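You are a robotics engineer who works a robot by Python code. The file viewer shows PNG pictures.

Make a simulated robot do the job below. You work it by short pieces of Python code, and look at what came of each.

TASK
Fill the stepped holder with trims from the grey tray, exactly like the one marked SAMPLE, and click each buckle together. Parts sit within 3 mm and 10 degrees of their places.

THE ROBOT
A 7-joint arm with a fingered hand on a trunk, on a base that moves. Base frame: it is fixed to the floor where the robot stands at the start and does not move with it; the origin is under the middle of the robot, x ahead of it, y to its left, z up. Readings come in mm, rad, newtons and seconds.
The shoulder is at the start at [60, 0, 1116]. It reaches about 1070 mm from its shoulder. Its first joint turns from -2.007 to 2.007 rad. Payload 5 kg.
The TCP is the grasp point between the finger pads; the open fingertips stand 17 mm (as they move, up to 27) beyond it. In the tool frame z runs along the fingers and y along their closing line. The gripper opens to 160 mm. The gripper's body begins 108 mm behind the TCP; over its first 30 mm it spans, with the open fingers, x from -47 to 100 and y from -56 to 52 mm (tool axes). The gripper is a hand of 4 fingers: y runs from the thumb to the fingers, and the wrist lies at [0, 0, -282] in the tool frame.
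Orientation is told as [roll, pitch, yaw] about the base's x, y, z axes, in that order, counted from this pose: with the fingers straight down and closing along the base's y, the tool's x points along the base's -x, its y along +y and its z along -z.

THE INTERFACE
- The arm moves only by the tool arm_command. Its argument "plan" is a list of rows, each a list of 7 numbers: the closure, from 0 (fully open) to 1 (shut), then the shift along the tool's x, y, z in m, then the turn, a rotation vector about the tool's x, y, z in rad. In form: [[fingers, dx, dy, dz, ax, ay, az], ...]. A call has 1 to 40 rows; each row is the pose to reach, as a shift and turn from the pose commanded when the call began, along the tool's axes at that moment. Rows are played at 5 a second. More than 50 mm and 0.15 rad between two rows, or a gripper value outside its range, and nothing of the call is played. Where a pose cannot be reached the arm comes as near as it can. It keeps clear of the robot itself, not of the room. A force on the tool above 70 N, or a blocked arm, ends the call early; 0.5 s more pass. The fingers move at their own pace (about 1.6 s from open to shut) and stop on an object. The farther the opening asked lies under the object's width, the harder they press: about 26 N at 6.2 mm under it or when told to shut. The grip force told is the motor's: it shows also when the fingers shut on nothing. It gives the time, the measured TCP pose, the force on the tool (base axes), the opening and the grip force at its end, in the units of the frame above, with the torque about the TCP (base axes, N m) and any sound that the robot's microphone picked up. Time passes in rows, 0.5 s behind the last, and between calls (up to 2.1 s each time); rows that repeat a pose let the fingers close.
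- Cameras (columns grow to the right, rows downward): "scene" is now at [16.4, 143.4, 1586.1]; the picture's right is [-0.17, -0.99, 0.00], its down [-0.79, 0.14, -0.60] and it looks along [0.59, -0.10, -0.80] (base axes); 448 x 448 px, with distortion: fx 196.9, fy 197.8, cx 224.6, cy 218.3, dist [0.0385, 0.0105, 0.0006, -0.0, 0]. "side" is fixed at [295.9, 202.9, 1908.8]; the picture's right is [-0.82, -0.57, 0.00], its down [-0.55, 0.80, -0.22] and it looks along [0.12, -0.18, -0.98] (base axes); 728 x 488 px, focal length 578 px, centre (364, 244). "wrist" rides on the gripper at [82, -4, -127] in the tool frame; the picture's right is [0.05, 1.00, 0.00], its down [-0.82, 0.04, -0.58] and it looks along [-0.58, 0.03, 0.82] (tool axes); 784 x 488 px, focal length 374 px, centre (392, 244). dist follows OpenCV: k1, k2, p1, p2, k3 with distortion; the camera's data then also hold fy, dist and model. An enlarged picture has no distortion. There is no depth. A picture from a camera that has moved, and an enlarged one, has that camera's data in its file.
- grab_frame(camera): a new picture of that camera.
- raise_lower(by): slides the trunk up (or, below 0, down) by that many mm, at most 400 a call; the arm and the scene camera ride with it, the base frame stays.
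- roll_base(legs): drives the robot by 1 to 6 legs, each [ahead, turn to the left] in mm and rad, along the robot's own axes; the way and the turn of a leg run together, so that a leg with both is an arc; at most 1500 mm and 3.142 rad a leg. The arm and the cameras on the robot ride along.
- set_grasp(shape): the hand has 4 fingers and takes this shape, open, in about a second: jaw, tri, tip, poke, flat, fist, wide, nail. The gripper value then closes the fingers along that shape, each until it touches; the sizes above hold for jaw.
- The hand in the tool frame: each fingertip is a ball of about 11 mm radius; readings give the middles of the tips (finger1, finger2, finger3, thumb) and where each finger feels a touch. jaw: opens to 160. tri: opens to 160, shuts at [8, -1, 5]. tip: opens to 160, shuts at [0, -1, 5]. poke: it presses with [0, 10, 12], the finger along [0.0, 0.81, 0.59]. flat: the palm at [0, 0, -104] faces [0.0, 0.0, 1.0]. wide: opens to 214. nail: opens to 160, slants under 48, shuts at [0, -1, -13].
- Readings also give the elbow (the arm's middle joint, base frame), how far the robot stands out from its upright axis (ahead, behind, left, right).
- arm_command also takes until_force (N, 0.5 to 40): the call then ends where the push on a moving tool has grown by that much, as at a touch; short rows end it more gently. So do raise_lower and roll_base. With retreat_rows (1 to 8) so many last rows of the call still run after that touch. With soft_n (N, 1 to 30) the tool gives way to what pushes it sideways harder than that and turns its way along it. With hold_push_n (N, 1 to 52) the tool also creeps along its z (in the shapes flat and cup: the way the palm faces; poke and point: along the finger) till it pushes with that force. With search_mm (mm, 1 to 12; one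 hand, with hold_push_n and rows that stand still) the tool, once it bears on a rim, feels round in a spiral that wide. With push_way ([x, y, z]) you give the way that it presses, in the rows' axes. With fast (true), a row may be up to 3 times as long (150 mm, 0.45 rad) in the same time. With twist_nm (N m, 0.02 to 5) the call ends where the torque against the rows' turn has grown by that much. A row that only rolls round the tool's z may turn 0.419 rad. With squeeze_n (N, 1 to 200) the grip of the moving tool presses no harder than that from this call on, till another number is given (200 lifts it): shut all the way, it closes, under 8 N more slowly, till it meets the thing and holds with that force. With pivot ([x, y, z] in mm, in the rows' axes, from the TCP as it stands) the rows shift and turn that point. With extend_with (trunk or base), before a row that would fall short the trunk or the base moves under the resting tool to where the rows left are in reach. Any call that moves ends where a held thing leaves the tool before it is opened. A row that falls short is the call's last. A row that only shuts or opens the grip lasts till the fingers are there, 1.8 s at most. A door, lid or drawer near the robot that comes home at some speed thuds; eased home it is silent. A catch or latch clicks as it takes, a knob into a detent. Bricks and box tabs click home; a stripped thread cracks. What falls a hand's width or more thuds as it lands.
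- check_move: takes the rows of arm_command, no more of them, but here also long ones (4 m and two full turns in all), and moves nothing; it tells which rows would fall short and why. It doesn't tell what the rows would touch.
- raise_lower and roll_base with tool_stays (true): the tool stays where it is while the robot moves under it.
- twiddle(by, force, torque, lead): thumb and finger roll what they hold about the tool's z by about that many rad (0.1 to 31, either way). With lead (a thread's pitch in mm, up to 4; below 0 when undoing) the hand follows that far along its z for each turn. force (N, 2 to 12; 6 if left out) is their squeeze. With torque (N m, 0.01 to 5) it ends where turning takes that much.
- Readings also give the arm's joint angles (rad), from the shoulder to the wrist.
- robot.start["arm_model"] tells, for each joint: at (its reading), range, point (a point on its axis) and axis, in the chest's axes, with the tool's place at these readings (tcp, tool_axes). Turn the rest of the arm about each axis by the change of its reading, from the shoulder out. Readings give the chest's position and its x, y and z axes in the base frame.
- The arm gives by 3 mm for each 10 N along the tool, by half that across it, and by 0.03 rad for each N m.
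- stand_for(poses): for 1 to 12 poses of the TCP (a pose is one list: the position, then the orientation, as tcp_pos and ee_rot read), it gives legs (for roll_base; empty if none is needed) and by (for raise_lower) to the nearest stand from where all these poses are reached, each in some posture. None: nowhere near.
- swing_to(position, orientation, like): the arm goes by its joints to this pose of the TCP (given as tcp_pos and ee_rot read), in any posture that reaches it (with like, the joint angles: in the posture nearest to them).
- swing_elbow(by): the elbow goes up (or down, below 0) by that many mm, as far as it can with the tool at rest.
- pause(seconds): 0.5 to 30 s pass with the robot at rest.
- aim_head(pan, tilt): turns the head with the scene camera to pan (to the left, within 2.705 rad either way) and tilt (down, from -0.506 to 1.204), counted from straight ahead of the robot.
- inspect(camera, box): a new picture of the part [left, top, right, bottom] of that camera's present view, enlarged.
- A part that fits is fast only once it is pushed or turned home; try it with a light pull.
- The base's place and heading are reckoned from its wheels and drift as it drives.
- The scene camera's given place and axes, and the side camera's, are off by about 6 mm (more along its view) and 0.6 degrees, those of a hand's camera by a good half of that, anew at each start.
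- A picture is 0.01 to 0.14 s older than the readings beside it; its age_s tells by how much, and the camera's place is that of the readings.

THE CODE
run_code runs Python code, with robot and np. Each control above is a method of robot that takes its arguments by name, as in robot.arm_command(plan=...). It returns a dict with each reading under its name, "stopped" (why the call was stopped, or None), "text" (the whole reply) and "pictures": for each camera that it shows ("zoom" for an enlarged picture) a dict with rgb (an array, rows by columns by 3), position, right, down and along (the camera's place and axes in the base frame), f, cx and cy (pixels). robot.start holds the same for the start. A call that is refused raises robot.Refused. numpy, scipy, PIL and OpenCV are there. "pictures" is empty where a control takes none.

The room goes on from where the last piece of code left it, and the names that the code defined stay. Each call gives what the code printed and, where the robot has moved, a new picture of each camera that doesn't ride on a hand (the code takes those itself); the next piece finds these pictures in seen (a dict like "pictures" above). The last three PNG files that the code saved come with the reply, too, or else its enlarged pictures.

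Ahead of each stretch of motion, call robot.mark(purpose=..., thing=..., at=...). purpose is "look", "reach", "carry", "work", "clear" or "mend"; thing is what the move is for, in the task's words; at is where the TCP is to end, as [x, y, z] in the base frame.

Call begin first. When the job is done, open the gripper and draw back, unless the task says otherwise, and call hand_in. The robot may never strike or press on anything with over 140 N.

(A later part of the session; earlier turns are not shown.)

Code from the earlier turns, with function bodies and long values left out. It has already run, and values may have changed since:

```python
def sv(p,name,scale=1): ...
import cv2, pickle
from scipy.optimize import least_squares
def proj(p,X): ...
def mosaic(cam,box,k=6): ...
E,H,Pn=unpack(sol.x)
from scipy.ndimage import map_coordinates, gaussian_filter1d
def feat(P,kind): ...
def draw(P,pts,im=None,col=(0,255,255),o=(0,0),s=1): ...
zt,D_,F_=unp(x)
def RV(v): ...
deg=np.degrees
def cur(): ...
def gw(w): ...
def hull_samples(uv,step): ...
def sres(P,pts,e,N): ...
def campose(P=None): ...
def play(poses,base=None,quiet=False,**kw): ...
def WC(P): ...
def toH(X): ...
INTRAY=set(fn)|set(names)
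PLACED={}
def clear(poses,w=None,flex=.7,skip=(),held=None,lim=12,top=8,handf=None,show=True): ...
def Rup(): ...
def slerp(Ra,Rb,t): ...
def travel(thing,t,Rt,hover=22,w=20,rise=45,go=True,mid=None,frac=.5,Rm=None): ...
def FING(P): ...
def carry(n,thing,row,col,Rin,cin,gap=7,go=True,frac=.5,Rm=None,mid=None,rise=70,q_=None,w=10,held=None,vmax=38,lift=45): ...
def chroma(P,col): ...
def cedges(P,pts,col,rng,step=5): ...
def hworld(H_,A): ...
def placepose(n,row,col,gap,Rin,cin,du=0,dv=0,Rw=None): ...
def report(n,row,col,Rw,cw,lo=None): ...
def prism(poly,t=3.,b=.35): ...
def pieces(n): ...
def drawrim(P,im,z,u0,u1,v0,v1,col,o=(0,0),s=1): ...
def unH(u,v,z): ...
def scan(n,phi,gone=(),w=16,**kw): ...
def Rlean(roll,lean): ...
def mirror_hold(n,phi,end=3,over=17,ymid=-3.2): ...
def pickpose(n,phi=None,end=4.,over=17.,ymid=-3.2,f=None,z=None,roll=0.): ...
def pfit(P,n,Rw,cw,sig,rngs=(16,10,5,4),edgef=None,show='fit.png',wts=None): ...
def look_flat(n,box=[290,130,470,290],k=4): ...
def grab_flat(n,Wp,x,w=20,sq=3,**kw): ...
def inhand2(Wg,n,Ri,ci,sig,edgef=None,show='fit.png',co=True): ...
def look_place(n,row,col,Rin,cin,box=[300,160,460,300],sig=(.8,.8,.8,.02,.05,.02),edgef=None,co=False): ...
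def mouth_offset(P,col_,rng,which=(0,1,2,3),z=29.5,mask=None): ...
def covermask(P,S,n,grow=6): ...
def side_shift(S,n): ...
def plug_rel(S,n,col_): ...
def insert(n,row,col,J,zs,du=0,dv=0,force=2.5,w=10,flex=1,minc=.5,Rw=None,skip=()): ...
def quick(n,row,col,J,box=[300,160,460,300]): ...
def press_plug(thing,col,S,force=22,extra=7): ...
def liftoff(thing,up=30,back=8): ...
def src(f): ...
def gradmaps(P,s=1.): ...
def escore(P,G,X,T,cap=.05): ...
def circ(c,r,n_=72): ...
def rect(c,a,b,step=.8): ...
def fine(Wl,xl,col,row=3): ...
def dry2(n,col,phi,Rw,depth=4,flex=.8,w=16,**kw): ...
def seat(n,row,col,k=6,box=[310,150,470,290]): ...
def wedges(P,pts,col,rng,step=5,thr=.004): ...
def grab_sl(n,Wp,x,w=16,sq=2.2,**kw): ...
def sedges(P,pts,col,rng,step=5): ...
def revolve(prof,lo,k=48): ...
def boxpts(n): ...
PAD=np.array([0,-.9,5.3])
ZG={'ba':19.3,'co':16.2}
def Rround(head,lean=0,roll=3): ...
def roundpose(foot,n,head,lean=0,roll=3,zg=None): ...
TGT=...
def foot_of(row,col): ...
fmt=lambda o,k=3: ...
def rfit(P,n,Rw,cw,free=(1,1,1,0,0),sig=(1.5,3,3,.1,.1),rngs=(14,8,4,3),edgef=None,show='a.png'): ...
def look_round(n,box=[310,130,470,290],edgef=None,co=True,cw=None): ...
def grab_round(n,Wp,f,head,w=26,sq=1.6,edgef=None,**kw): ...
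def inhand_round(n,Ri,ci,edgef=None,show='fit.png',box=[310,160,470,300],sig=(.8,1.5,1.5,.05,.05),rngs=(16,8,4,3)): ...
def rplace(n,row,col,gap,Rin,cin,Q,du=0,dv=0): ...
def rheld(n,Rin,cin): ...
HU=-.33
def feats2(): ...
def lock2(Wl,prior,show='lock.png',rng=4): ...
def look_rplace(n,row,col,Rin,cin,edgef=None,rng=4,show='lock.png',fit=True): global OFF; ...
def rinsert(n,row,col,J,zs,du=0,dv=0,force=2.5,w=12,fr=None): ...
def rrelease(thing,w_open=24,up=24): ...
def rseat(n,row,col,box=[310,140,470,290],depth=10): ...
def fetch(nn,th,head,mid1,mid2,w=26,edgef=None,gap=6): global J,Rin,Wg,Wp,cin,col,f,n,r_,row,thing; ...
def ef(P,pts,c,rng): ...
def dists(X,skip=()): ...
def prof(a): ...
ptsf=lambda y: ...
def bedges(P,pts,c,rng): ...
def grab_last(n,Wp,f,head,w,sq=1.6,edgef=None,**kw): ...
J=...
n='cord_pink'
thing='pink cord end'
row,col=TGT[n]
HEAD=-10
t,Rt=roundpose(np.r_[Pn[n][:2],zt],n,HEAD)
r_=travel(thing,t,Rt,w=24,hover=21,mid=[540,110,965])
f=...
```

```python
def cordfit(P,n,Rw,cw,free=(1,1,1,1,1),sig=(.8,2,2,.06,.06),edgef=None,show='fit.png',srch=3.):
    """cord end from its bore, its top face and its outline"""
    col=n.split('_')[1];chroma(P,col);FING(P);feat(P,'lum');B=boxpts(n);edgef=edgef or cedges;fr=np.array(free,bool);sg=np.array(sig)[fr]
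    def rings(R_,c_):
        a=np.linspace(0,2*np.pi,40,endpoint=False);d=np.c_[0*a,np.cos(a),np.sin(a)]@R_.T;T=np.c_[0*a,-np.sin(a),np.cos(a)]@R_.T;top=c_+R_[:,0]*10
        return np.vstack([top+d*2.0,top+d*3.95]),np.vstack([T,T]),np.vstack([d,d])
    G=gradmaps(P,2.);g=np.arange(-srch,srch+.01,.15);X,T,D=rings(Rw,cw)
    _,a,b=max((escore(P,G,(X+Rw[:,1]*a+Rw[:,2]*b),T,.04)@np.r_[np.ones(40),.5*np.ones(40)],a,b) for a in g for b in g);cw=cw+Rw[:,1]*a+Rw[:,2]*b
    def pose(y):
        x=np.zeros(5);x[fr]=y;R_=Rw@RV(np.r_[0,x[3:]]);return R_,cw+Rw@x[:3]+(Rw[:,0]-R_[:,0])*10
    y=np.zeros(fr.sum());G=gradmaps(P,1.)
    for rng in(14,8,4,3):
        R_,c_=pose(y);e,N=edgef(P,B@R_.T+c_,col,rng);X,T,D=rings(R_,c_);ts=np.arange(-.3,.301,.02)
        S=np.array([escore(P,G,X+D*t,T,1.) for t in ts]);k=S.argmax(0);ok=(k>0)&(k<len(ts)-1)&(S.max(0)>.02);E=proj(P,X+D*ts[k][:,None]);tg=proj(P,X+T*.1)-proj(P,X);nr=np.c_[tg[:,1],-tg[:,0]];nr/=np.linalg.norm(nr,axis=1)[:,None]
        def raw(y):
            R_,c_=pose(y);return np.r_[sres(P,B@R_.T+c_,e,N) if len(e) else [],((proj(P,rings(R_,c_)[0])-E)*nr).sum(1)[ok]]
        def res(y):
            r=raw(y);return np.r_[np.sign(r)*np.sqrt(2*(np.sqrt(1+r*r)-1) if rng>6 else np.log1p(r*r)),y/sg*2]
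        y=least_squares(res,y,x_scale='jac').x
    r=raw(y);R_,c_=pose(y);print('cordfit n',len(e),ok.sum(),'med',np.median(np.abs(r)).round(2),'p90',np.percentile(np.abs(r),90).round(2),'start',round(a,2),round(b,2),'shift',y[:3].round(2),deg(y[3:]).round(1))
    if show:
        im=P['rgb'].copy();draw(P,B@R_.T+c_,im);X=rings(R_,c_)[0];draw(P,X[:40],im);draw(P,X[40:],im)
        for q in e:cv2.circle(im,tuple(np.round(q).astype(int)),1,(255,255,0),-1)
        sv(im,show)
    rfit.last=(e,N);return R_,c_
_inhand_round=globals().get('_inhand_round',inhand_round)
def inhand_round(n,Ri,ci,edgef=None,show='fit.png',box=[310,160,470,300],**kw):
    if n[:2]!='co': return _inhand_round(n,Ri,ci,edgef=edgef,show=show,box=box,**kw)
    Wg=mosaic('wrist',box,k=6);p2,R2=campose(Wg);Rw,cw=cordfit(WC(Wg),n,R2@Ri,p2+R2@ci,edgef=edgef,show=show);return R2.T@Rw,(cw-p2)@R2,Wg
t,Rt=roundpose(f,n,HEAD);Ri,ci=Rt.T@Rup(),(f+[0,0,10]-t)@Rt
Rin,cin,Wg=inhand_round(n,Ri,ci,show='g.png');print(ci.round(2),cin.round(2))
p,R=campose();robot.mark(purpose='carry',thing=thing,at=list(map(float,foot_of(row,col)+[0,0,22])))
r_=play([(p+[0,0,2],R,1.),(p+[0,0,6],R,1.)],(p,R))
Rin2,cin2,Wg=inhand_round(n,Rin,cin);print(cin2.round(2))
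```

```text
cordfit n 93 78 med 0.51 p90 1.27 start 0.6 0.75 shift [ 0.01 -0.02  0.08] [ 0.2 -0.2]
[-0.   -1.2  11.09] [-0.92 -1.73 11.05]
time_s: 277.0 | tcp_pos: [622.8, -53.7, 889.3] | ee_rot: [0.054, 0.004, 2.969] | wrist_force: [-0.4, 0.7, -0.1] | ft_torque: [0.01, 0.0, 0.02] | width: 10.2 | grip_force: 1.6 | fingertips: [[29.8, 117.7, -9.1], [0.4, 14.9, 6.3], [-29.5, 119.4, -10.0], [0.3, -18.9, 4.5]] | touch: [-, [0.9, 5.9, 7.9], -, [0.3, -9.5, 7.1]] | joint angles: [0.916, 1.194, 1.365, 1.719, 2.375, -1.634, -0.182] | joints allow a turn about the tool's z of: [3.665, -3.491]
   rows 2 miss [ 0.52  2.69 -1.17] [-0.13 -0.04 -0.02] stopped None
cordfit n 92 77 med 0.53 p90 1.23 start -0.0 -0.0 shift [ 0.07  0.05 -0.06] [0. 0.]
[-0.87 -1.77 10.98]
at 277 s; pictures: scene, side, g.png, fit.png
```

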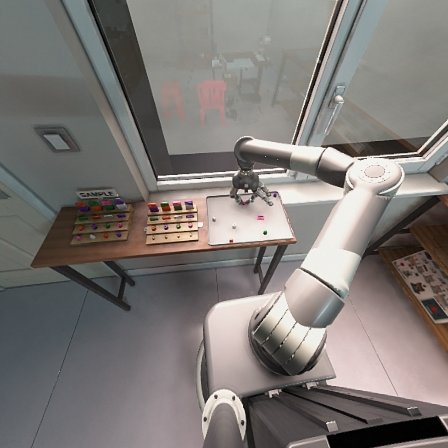

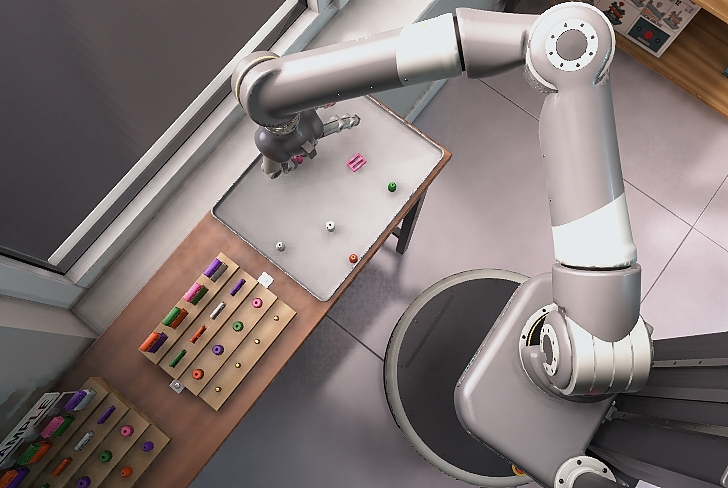

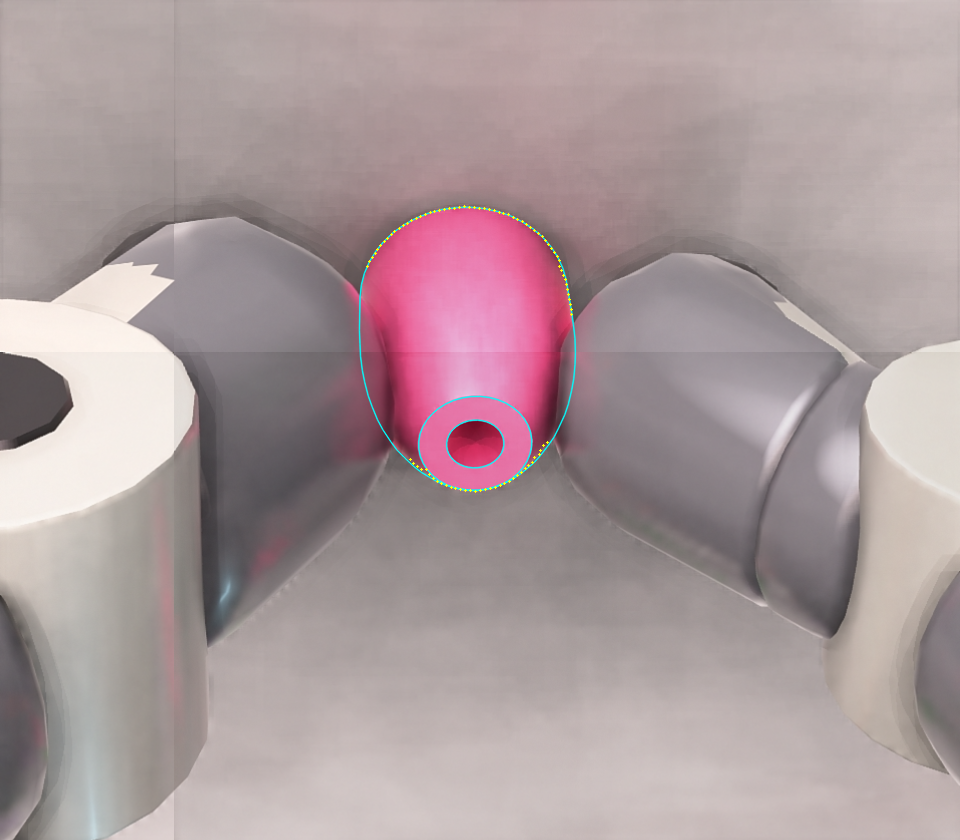

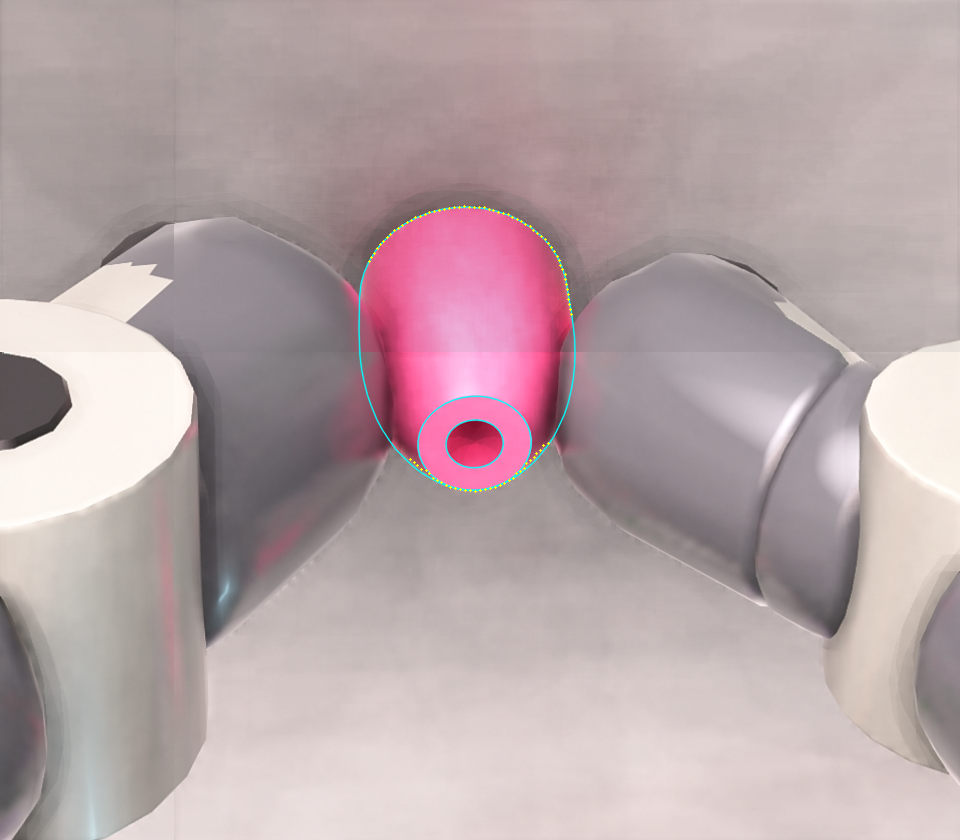

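```python
print(n,thing,row,col,PLACED,sorted(INTRAY));p,R=campose();print(p.round(1),cur()[0])
Rin3,cin3,Wg=inhand_round(n,Rin2,cin2);print(cin3.round(2))
```

```text
cord_pink pink cord end 4 0 {'so_white': (1, 3), 'so_green': (1, 2), 'so_orange': (1, 1), 'so_purple': (1, 0), 'pl_orange': (1, 0), 'pl_green': (1, 1), 'pl_pink': (1, 2), 'pl_purple': (1, 3), 'sl_purple': (2, 3), 'sl_white': (2, 2), 'sl_orange': (2, 1), 'sl_green': (2, 0), 'bar_orange': (3, 0), 'bar_pink': (3, 3), 'bar_green': (3, 2), 'bar_purple': (3, 1)} ['bar_white', 'cord_green', 'cord_orange', 'cord_pink', 'cord_purple', 'cord_white', 'sl_pink']
[622.7 -54.8 889.9] [622.8 -53.7 889.3]
cordfit n 92 77 med 0.51 p90 1.09 start -0.0 -0.0 shift [-0.02  0.    0.01] [-0.  0.]
[-0.88 -1.77 10.99]
at 277 s; pictures: fit.png
```

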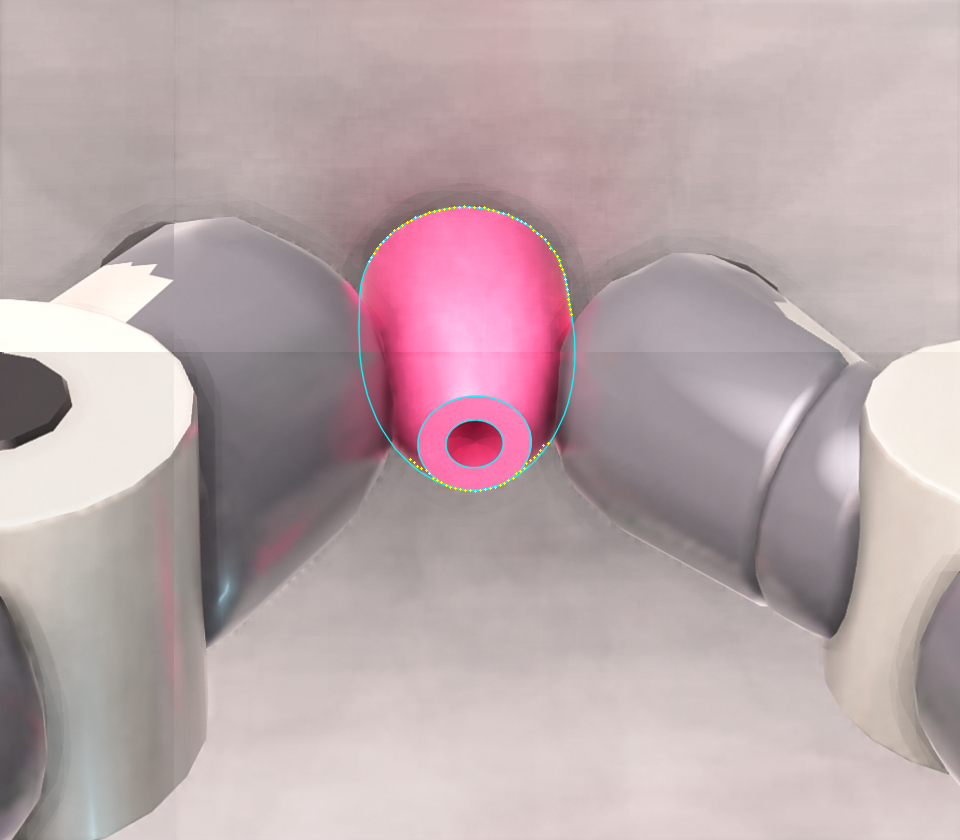

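```python
Rin,cin=Rin3,cin3;OFF=np.array([-.8,2.2,-.2])
q_=rplace(n,row,col,5,Rin,cin,Rround(-10),du=HU)
r_=carry(n,thing,row,col,Rin,cin,q_=q_,mid=[505,130,945],held=rheld(n,Rin,cin),w=11,lift=34,vmax=42)
if r_: J=look_rplace(n,row,col,Rin,cin)
```

```text
clear: > 12
   15 every row is in reach
time_s: 280.4 | tcp_pos: [488.6, 364.9, 909.0] | ee_rot: [0.053, -0.005, 2.967] | wrist_force: [-0.4, -0.2, -0.5] | ft_torque: [-0.01, -0.01, -0.01] | width: 10.2 | grip_force: 1.9 | fingertips: [[29.8, 117.7, -9.1], [0.4, 14.9, 6.3], [-30.7, 117.7, -8.6], [0.3, -18.9, 4.5]] | touch: [-, [-0.2, 6.8, 8.0], -, [0.8, -8.8, 6.3]] | joint angles: [0.08, 1.052, 1.253, 1.677, 2.543, -1.543, 0.48] | joints allow a turn about the tool's z of: [2.793, -4.363]
   rows 15 miss [-0.03 -1.46 -0.46] [ 0.01  0.29 -0.  ] stopped None
lock2 n 207 score 0.85 off [-0.89  2.57 -0.1 ]
cordfit n 92 78 med 0.49 p90 1.0 start -0.0 -0.15 shift [ 0.09  0.06 -0.09] [0.1 0.1]
foot off place (u,v,z) [-0.68 -2.7   4.96] top leans to (u,v) deg [ 0.6 -0.2]
at 280 s; pictures: scene, side, lock.png, fit.png
```

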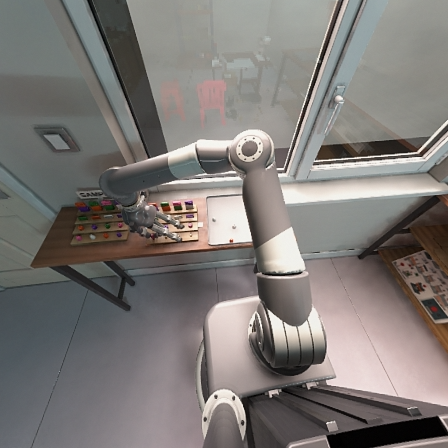

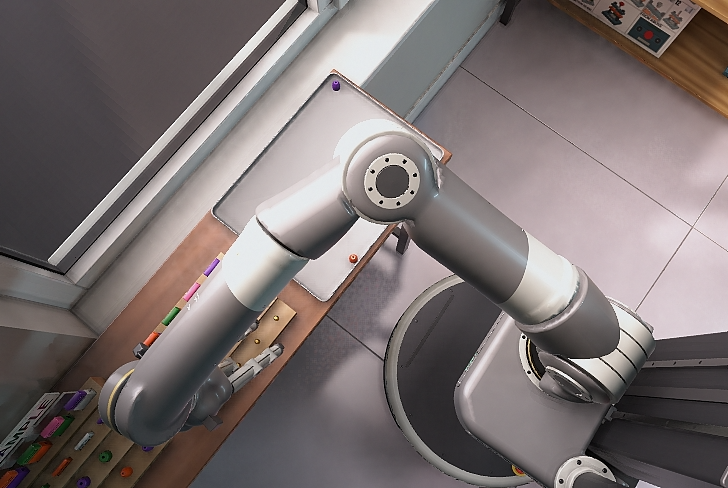

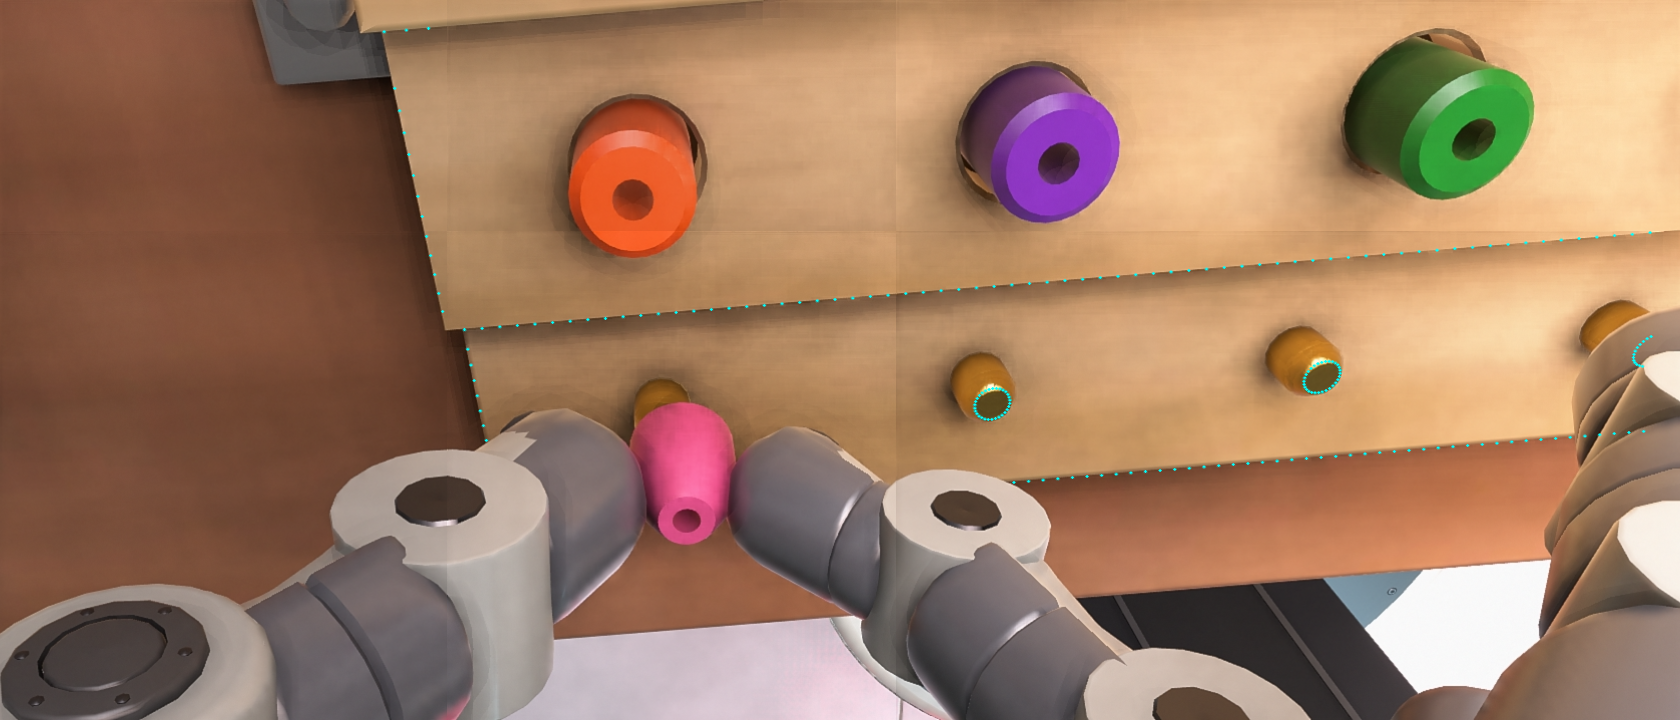

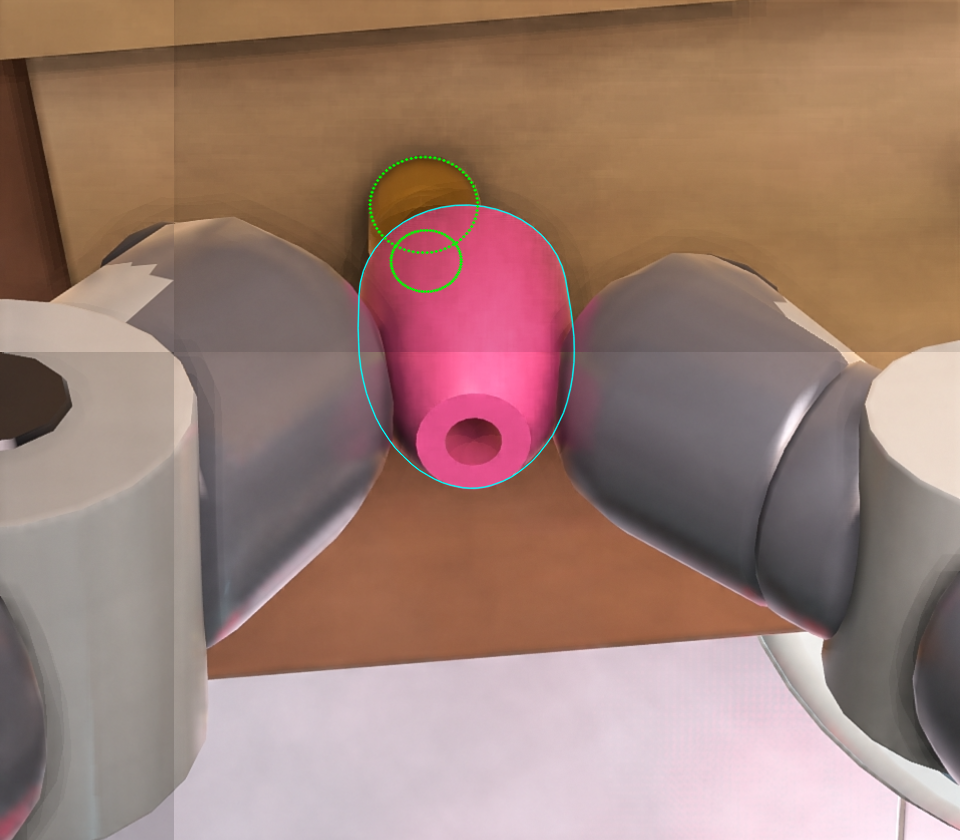

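```python
r_=rinsert(n,row,col,J,[3.5,1.3,-1,-3.5,-6,-7.6],du=-.3,dv=-.3,w=11,force=2.2)
M=look_rplace(n,row,col,J['Rin'],J['cin'],show=None,rng=2.5)
```

```text
clear: nails/step4 2.5@5, thumb/step4 4.8@5, thumb/step3 6.7@5, finger/step4 6.7@5
time_s: 281.9 | tcp_pos: [490.0, 368.4, 896.0] | ee_rot: [0.052, -0.005, 2.967] | wrist_force: [-0.5, -0.4, 0.4] | ft_torque: [-0.02, 0.03, -0.01] | width: 10.2 | grip_force: 1.5 | fingertips: [[29.8, 117.7, -9.1], [0.4, 14.9, 6.3], [-30.7, 117.7, -8.6], [0.3, -18.9, 4.5]] | touch: [-, [-0.2, 6.2, 9.0], -, [-0.2, -8.7, 7.1]] | joint angles: [0.068, 1.07, 1.237, 1.674, 2.52, -1.524, 0.478] | joints allow a turn about the tool's z of: [2.793, -4.363]
   rows 6 miss [ 0.99  4.56 -0.96] [-0.02 -0.    0.08] stopped None
lock2 n 208 score 0.85 off [-0.3   3.63 -0.09]
cordfit n 91 80 med 0.49 p90 1.27 start -0.0 -0.3 shift [-0.07 -0.01  0.15] [1.7 0.1]
foot off place (u,v,z) [-0.32  0.43 -7.26] top leans to (u,v) deg [ 2.3 -0.1]
at 282 s; pictures: scene, side, fit.png
```

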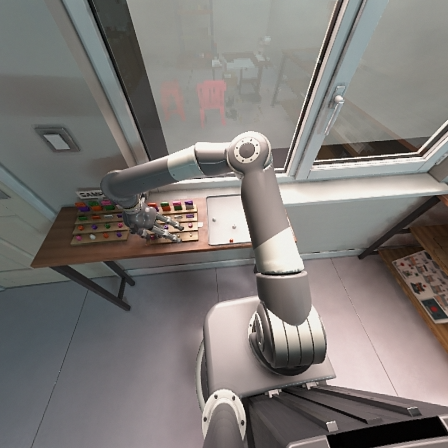

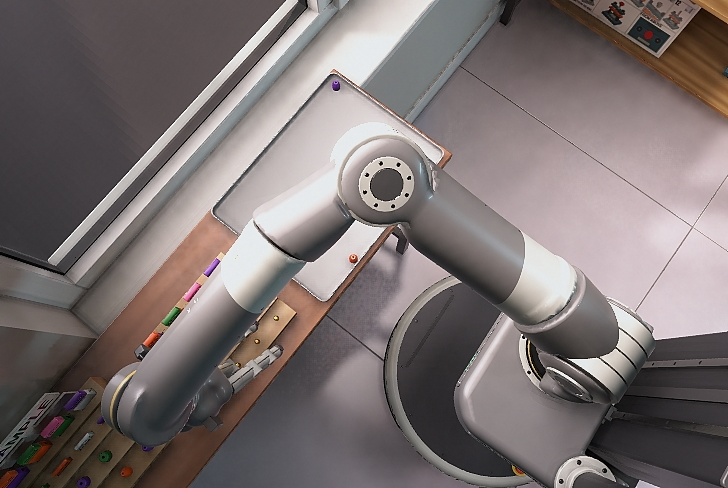

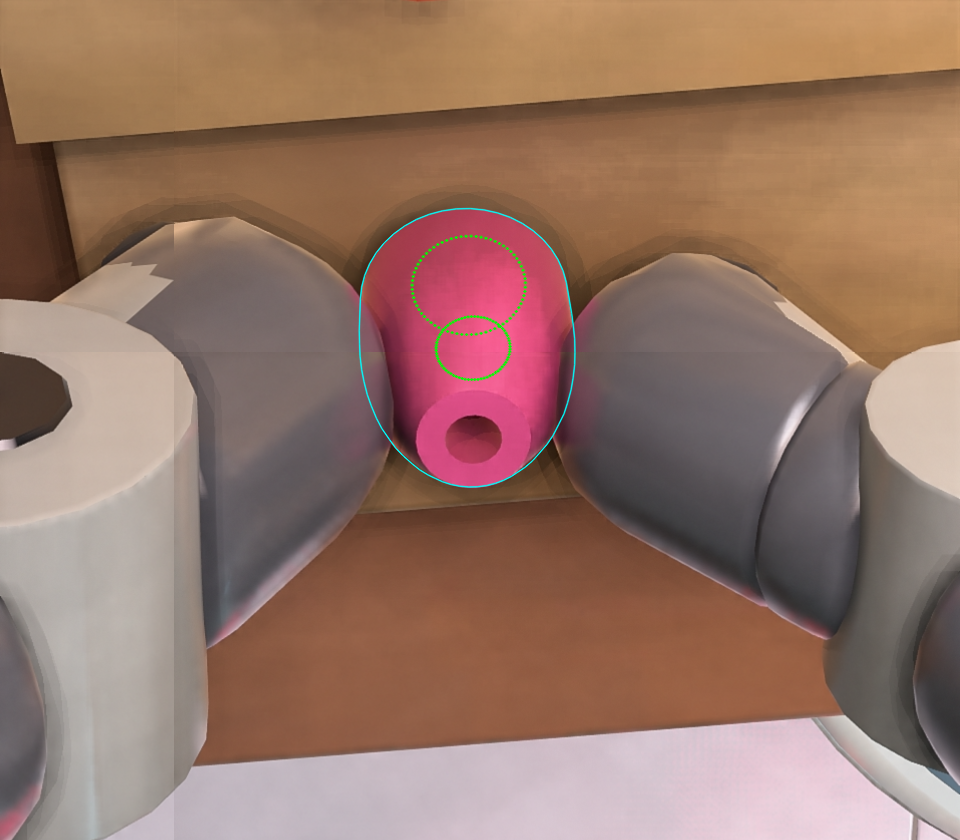

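```python
PLACED[n]=(row,col);r_=rrelease(thing,w_open=22);print(r_.get('heard'));rseat(n,row,col,depth=0)
def aedges(P,pts,col,rng,step=5):
    """strongest step of any colour near the outline, away from the fingers"""
    rng=min(rng,6);p,N=hull_samples(proj(P,pts),step);n_=N[:,:2];t=np.arange(-rng,rng+.01,.25);q=p[:,None]+n_[:,None]*t[None,:,None]
    prof=np.stack([map_coordinates(P['rgb'][...,c],[q[...,1],q[...,0]],order=1,mode='nearest',output=np.float32) for c in range(3)])
    G=np.sqrt((gaussian_filter1d(prof,3,axis=2,order=1)**2).sum(0));k=G.argmax(1);e=p+n_*t[k][:,None];ok=(k>1)&(k<len(t)-2)&(G.max(1)>1.2)
    if P.get('side_out'): ok&=np.abs(n_[:,0])<.8
    return e[ok],N[ok]
def look_cord(n,box=[310,130,470,290],edgef=None,cw=None,srch=5.):
    Wp=mosaic('wrist',box,k=6);cw=np.r_[Pn[n][:2]-[1,0],zt+8.7] if cw is None else cw
    Rw,cw=cordfit(WC(Wp),n,Rup(),cw,free=(1,1,1,0,0),sig=(1.5,3,3,.1,.1),edgef=edgef,show='a.png',srch=srch);f=cw-[0,0,10]
    print('  foot',f.round(2),'from map',(f-np.r_[Pn[n][:2],zt]).round(2));return Wp,f
n='cord_white';thing='white cord end';row,col=TGT[n];HEAD=-55;ZG['co']=16.3
t,Rt=roundpose(np.r_[Pn[n][:2],zt],n,HEAD);clear([(t,Rt,1)],w=23,flex=0,skip=(n,'table'));clear([(t,Rt,1)],w=11,flex=.7,skip=(n,'table'))
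r_=travel(thing,t,Rt,w=23,hover=21,mid=[490,215,950])
if r_: Wp,f=look_cord(n,edgef=aedges)
```

```text
rows 4 miss [ 1.42 -0.81 -0.07] [0.01 0.14 0.11] stopped None
None
lock2 n 246 score 0.89 off [-0.11  3.15 -0.3 ]
  clear: nails/trayfloor 1.3@0, thumb/trayfloor 3.6@0, thumb/rim_l 4.9@0, finger/trayfloor 6.1@0, nails/rim_l 8.8@0, idle-/cord_orange 11.7@0
  clear: nails/trayfloor 1.6@0, thumb/trayfloor 3.9@0, finger/trayfloor 5.8@0, thumb/rim_l 8.5@0, idle-/cord_orange 8.8@0, idle+/bar_white 9.2@0
  clear: > 12
   10 every row is in reach
time_s: 286.4 | tcp_pos: [551.2, 102.3, 907.5] | ee_rot: [0.051, 0.002, 2.187] | wrist_force: [-0.6, -0.3, 0.0] | ft_torque: [0.0, 0.0, -0.03] | width: 23.4 | grip_force: 0.3 | fingertips: [[30.2, 125.3, -15.3], [0.2, 21.9, 6.4], [-30.5, 123.8, -14.9], [-0.5, -23.9, 3.8]] | joint angles: [0.665, 0.887, 1.208, 1.895, 2.58, -1.342, 0.7] | joints allow a turn about the tool's z of: [2.618, -4.712]
   rows 10 miss [-0.15  1.36  0.32] [-0.05 -0.13  0.31] stopped None
cordfit n 142 68 med 0.49 p90 1.47 start 0.55 0.25 shift [-1.03  0.48  0.44] []
  foot [550.23 102.36 862.21] from map [-1.63  1.07 -2.33]
at 286 s; pictures: scene, side, seat.png, a.png
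```

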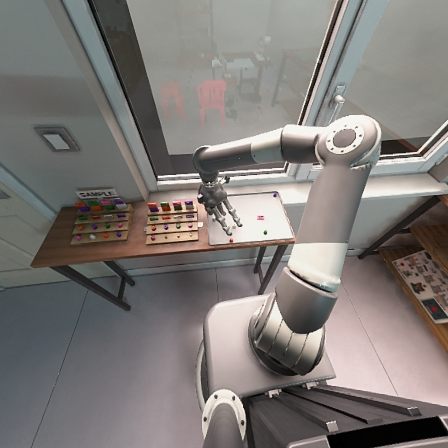

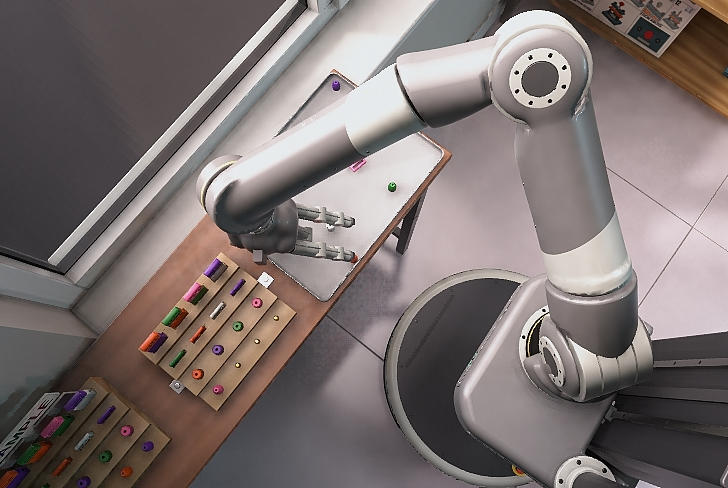

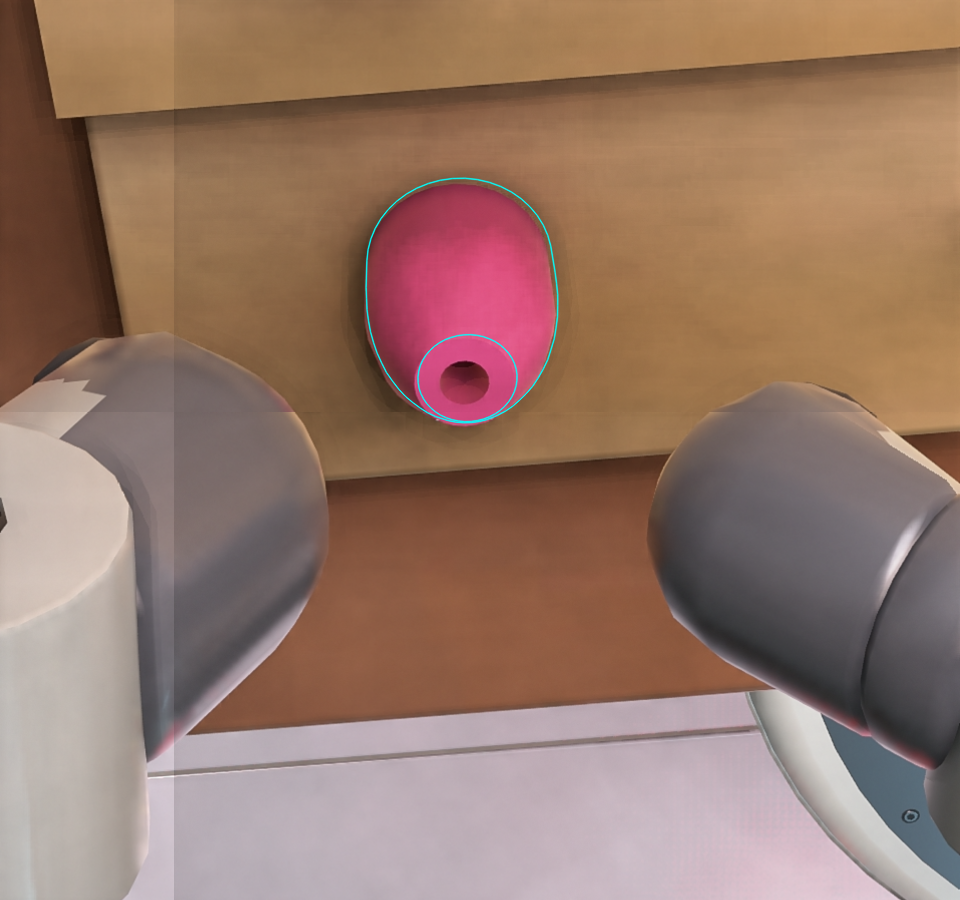

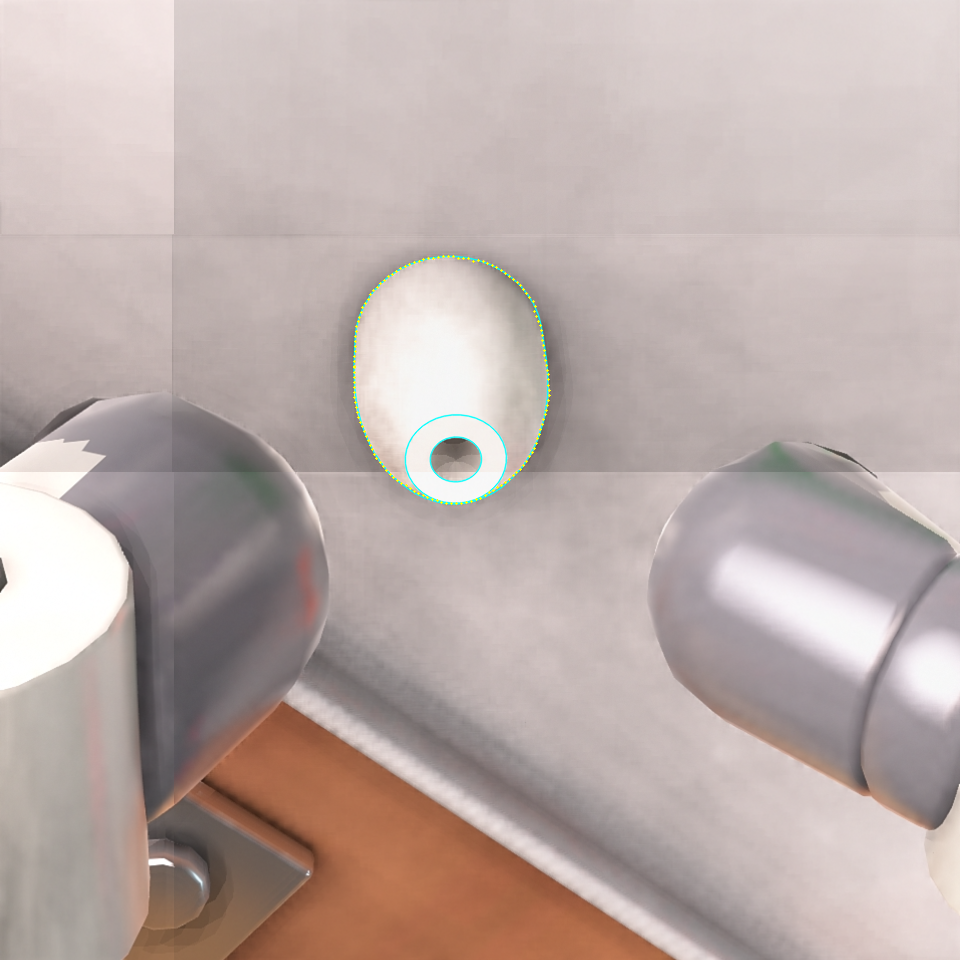

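```python
def hedges_(P,pts,col,rng):
    e,N=aedges(P,pts,col,rng);ok=(N[:,1]<-.45)|(N[:,1]>.85);return e[ok],N[ok]
def grab_cord(n,Wp,f,head,w=23,sq=1.6,edgef=None,keep=False,**kw):
    p,R=campose(Wp);t,Rt=roundpose(f,n,head,**kw);g=gw(w)
    if keep: t=t+(Rt-R)@PAD;Rt=R
    st=[(.8,.2),(1,.52),(1,.82),(1,1)] if p[2]-t[2]>13 else [(1,.35),(1,.75),(1,1)]
    ps=[(p+(t-p)*[a,a,b],slerp(R,Rt,a),g) for a,b in st]+[(t,Rt,g),(t,Rt,1.)]
    r_=play(ps,(p,R),squeeze_n=sq)
    Ri,ci=Rt.T@Rup(),(f+[0,0,10]-t)@Rt;tc=r_.get('touch');ok=bool(tc and tc[1] and tc[3] and 7<r_['width']<13.5)
    Rin,cin,Wg=inhand_round(n,Ri,ci,edgef=edgef,show='g.png');print('  in hand',cin.round(2),'plan',ci.round(2),'tilt',deg(np.arccos(Rin[:,0]@Ri[:,0])).round(1),'touch' if ok else 'NO TOUCH')
    return Rin,cin,Wg,ok and cin[2]<14 and deg(np.arccos(Rin[:,0]@Ri[:,0]))<5
Rin,cin,Wg,ok=grab_cord(n,Wp,f,HEAD,edgef=hedges_)
if ok:
    OFF=np.array([-.5,2.8,-.2]);q_=rplace(n,row,col,5,Rin,cin,Rround(-10),du=HU)
    r_=carry(n,thing,row,col,Rin,cin,q_=q_,mid=[495,205,945],held=rheld(n,Rin,cin),w=11,lift=40,vmax=42)
    if r_: J=look_rplace(n,row,col,Rin,cin,edgef=hedges_,show=None)
```

```text
time_s: 288.8 | tcp_pos: [553.1, 102.3, 885.4] | ee_rot: [0.055, -0.002, 2.177] | wrist_force: [-0.2, -0.3, 0.7] | mean force: [0.06, -0.04, 0.16] | ft_torque: [-0.01, -0.02, 0.02] | width: 11.7 | grip_force: 1.5 | fingertips: [[30.0, 118.4, -10.1], [0.1, 16.0, 5.9], [-30.5, 118.4, -10.0], [-0.1, -16.9, 3.5]] | touch: [-, [-0.4, 7.6, 9.2], -, [-0.1, -7.0, 8.1]] | joint angles: [0.641, 0.918, 1.169, 1.892, 2.545, -1.312, 0.709] | joints allow a turn about the tool's z of: [2.618, -4.712]
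   rows 6 miss [3.38 0.29 1.55] [ 0.01  0.19 -0.27] stopped None
cordfit n 62 71 med 0.47 p90 1.34 start -0.6 1.2 shift [-0.4   0.23  0.33] [ 0.  -0.3]
  in hand [-0.7   0.15 12.07] plan [-0.   -1.23 11.59] tilt 0.3 touch
  clear: > 12
   10 every row is in reach
time_s: 291.3 | tcp_pos: [485.8, 318.9, 907.6] | ee_rot: [0.058, 0.0, 2.969] | wrist_force: [-0.3, -0.5, -0.2] | ft_torque: [0.0, -0.01, 0.03] | width: 10.3 | grip_force: 1.8 | fingertips: [[30.1, 117.5, -9.5], [0.1, 16.0, 5.9], [-30.3, 117.8, -8.8], [-0.1, -16.9, 3.5]] | touch: [-, [-0.2, 8.4, 9.6], -, [0.3, -6.9, 9.2]] | joint angles: [0.202, 1.014, 1.279, 1.796, 2.524, -1.503, 0.45] | joints allow a turn about the tool's z of: [2.967, -4.363]
   rows 10 miss [-0.11  1.63 -2.83] [-0.32  0.06  0.11] stopped None
lock2 n 239 score 0.9 off [-1.14  3.69 -0.68]
cordfit n 62 78 med 0.27 p90 0.81 start -0.15 -0.3 shift [-0.21  0.15  0.07] [1.5 1.3]
foot off place (u,v,z) [-0.76 -0.57  3.24] top leans to (u,v) deg [0.3 2.2]
at 291 s; pictures: scene, side, g.png, fit.png
```

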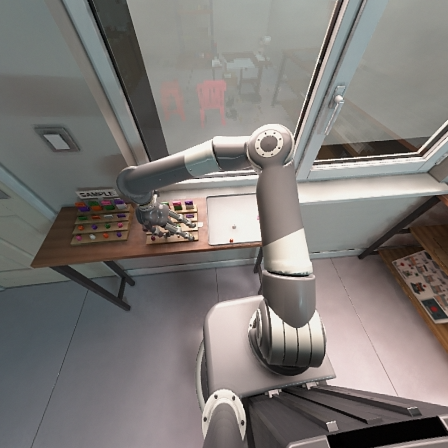

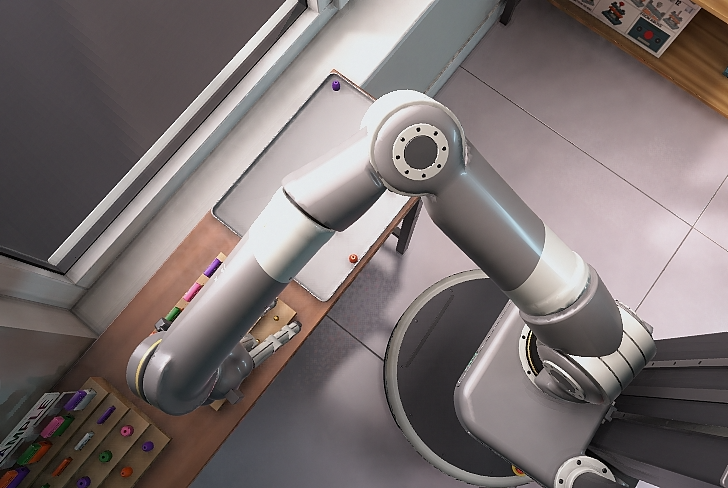

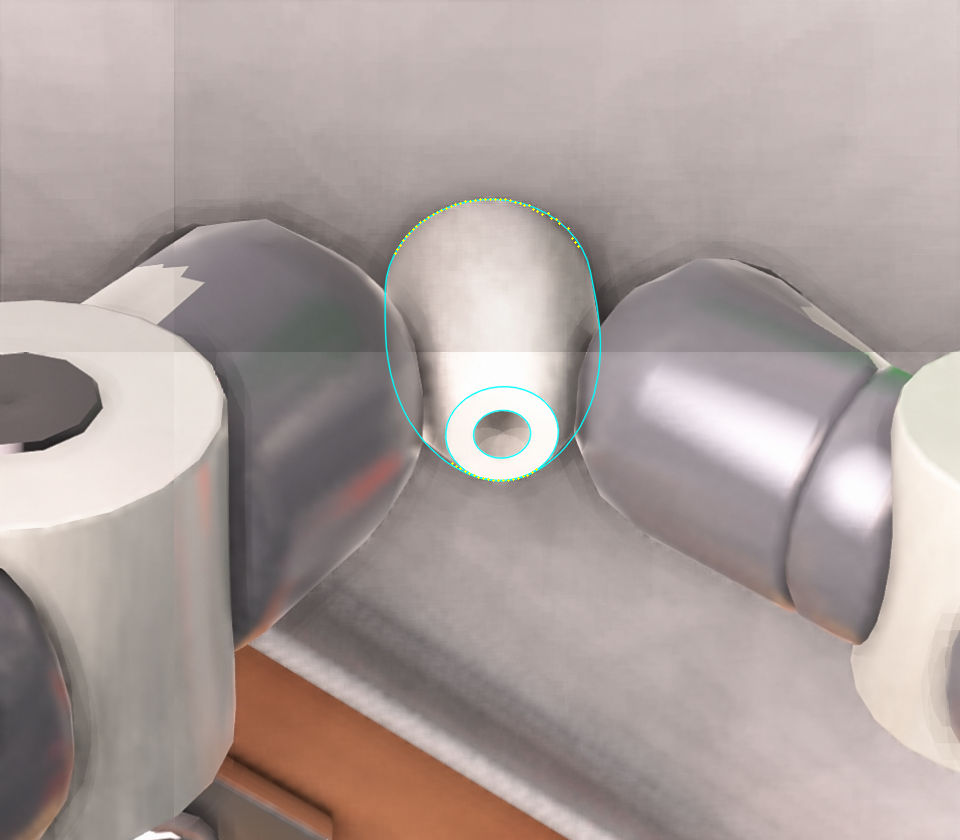

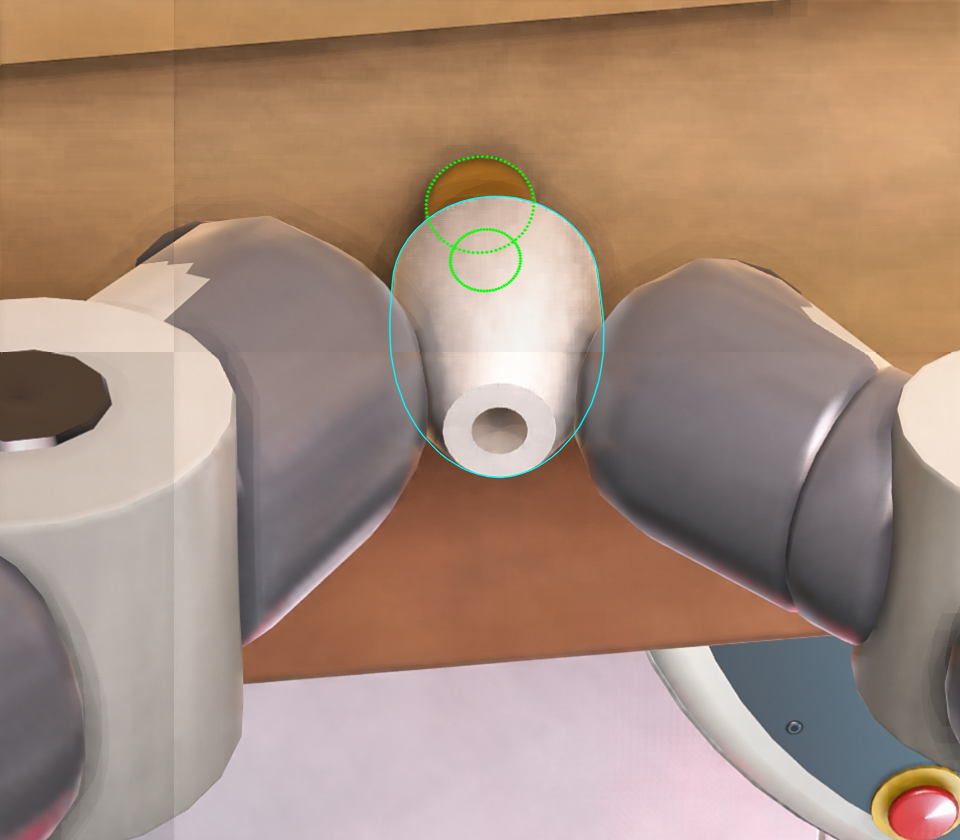

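```python
r_=rinsert(n,row,col,J,[1.5,-.8,-3.3,-6,-7.9],du=-.4,dv=-.25,w=11,force=2.2)
M=look_rplace(n,row,col,J['Rin'],J['cin'],edgef=hedges_,show=None,rng=2.5)
```

```text
clear: nails/step4 3.4@4, thumb/step4 5.6@4, thumb/cord_pink 5.8@4, thumb/step3 7.0@4
time_s: 292.7 | tcp_pos: [486.2, 317.3, 899.0] | ee_rot: [0.058, 0.001, 2.966] | wrist_force: [0.3, 0.1, 0.0] | ft_torque: [-0.03, -0.01, -0.02] | width: 10.3 | grip_force: 1.6 | fingertips: [[30.1, 117.5, -9.5], [0.1, 16.0, 5.9], [-30.3, 117.8, -8.8], [-0.1, -16.9, 3.5]] | touch: [-, [0.1, 9.1, 8.9], -, [0.2, -7.1, 9.1]] | joint angles: [0.197, 1.026, 1.265, 1.798, 2.503, -1.487, 0.45] | joints allow a turn about the tool's z of: [2.967, -4.363]
   rows 5 miss [0.27 2.35 1.07] [ 0.07  0.   -0.12] stopped None
lock2 n 251 score 0.86 off [ 0.29  2.28 -0.27]
cordfit n 42 75 med 0.55 p90 1.52 start -0.3 -0.15 shift [ 0.45 -0.13 -0.11] [0.9 0.4]
foot off place (u,v,z) [ 0.83 -1.16 -6.11] top leans to (u,v) deg [0.6 3.1]
at 293 s; pictures: scene, side, fit.png
```

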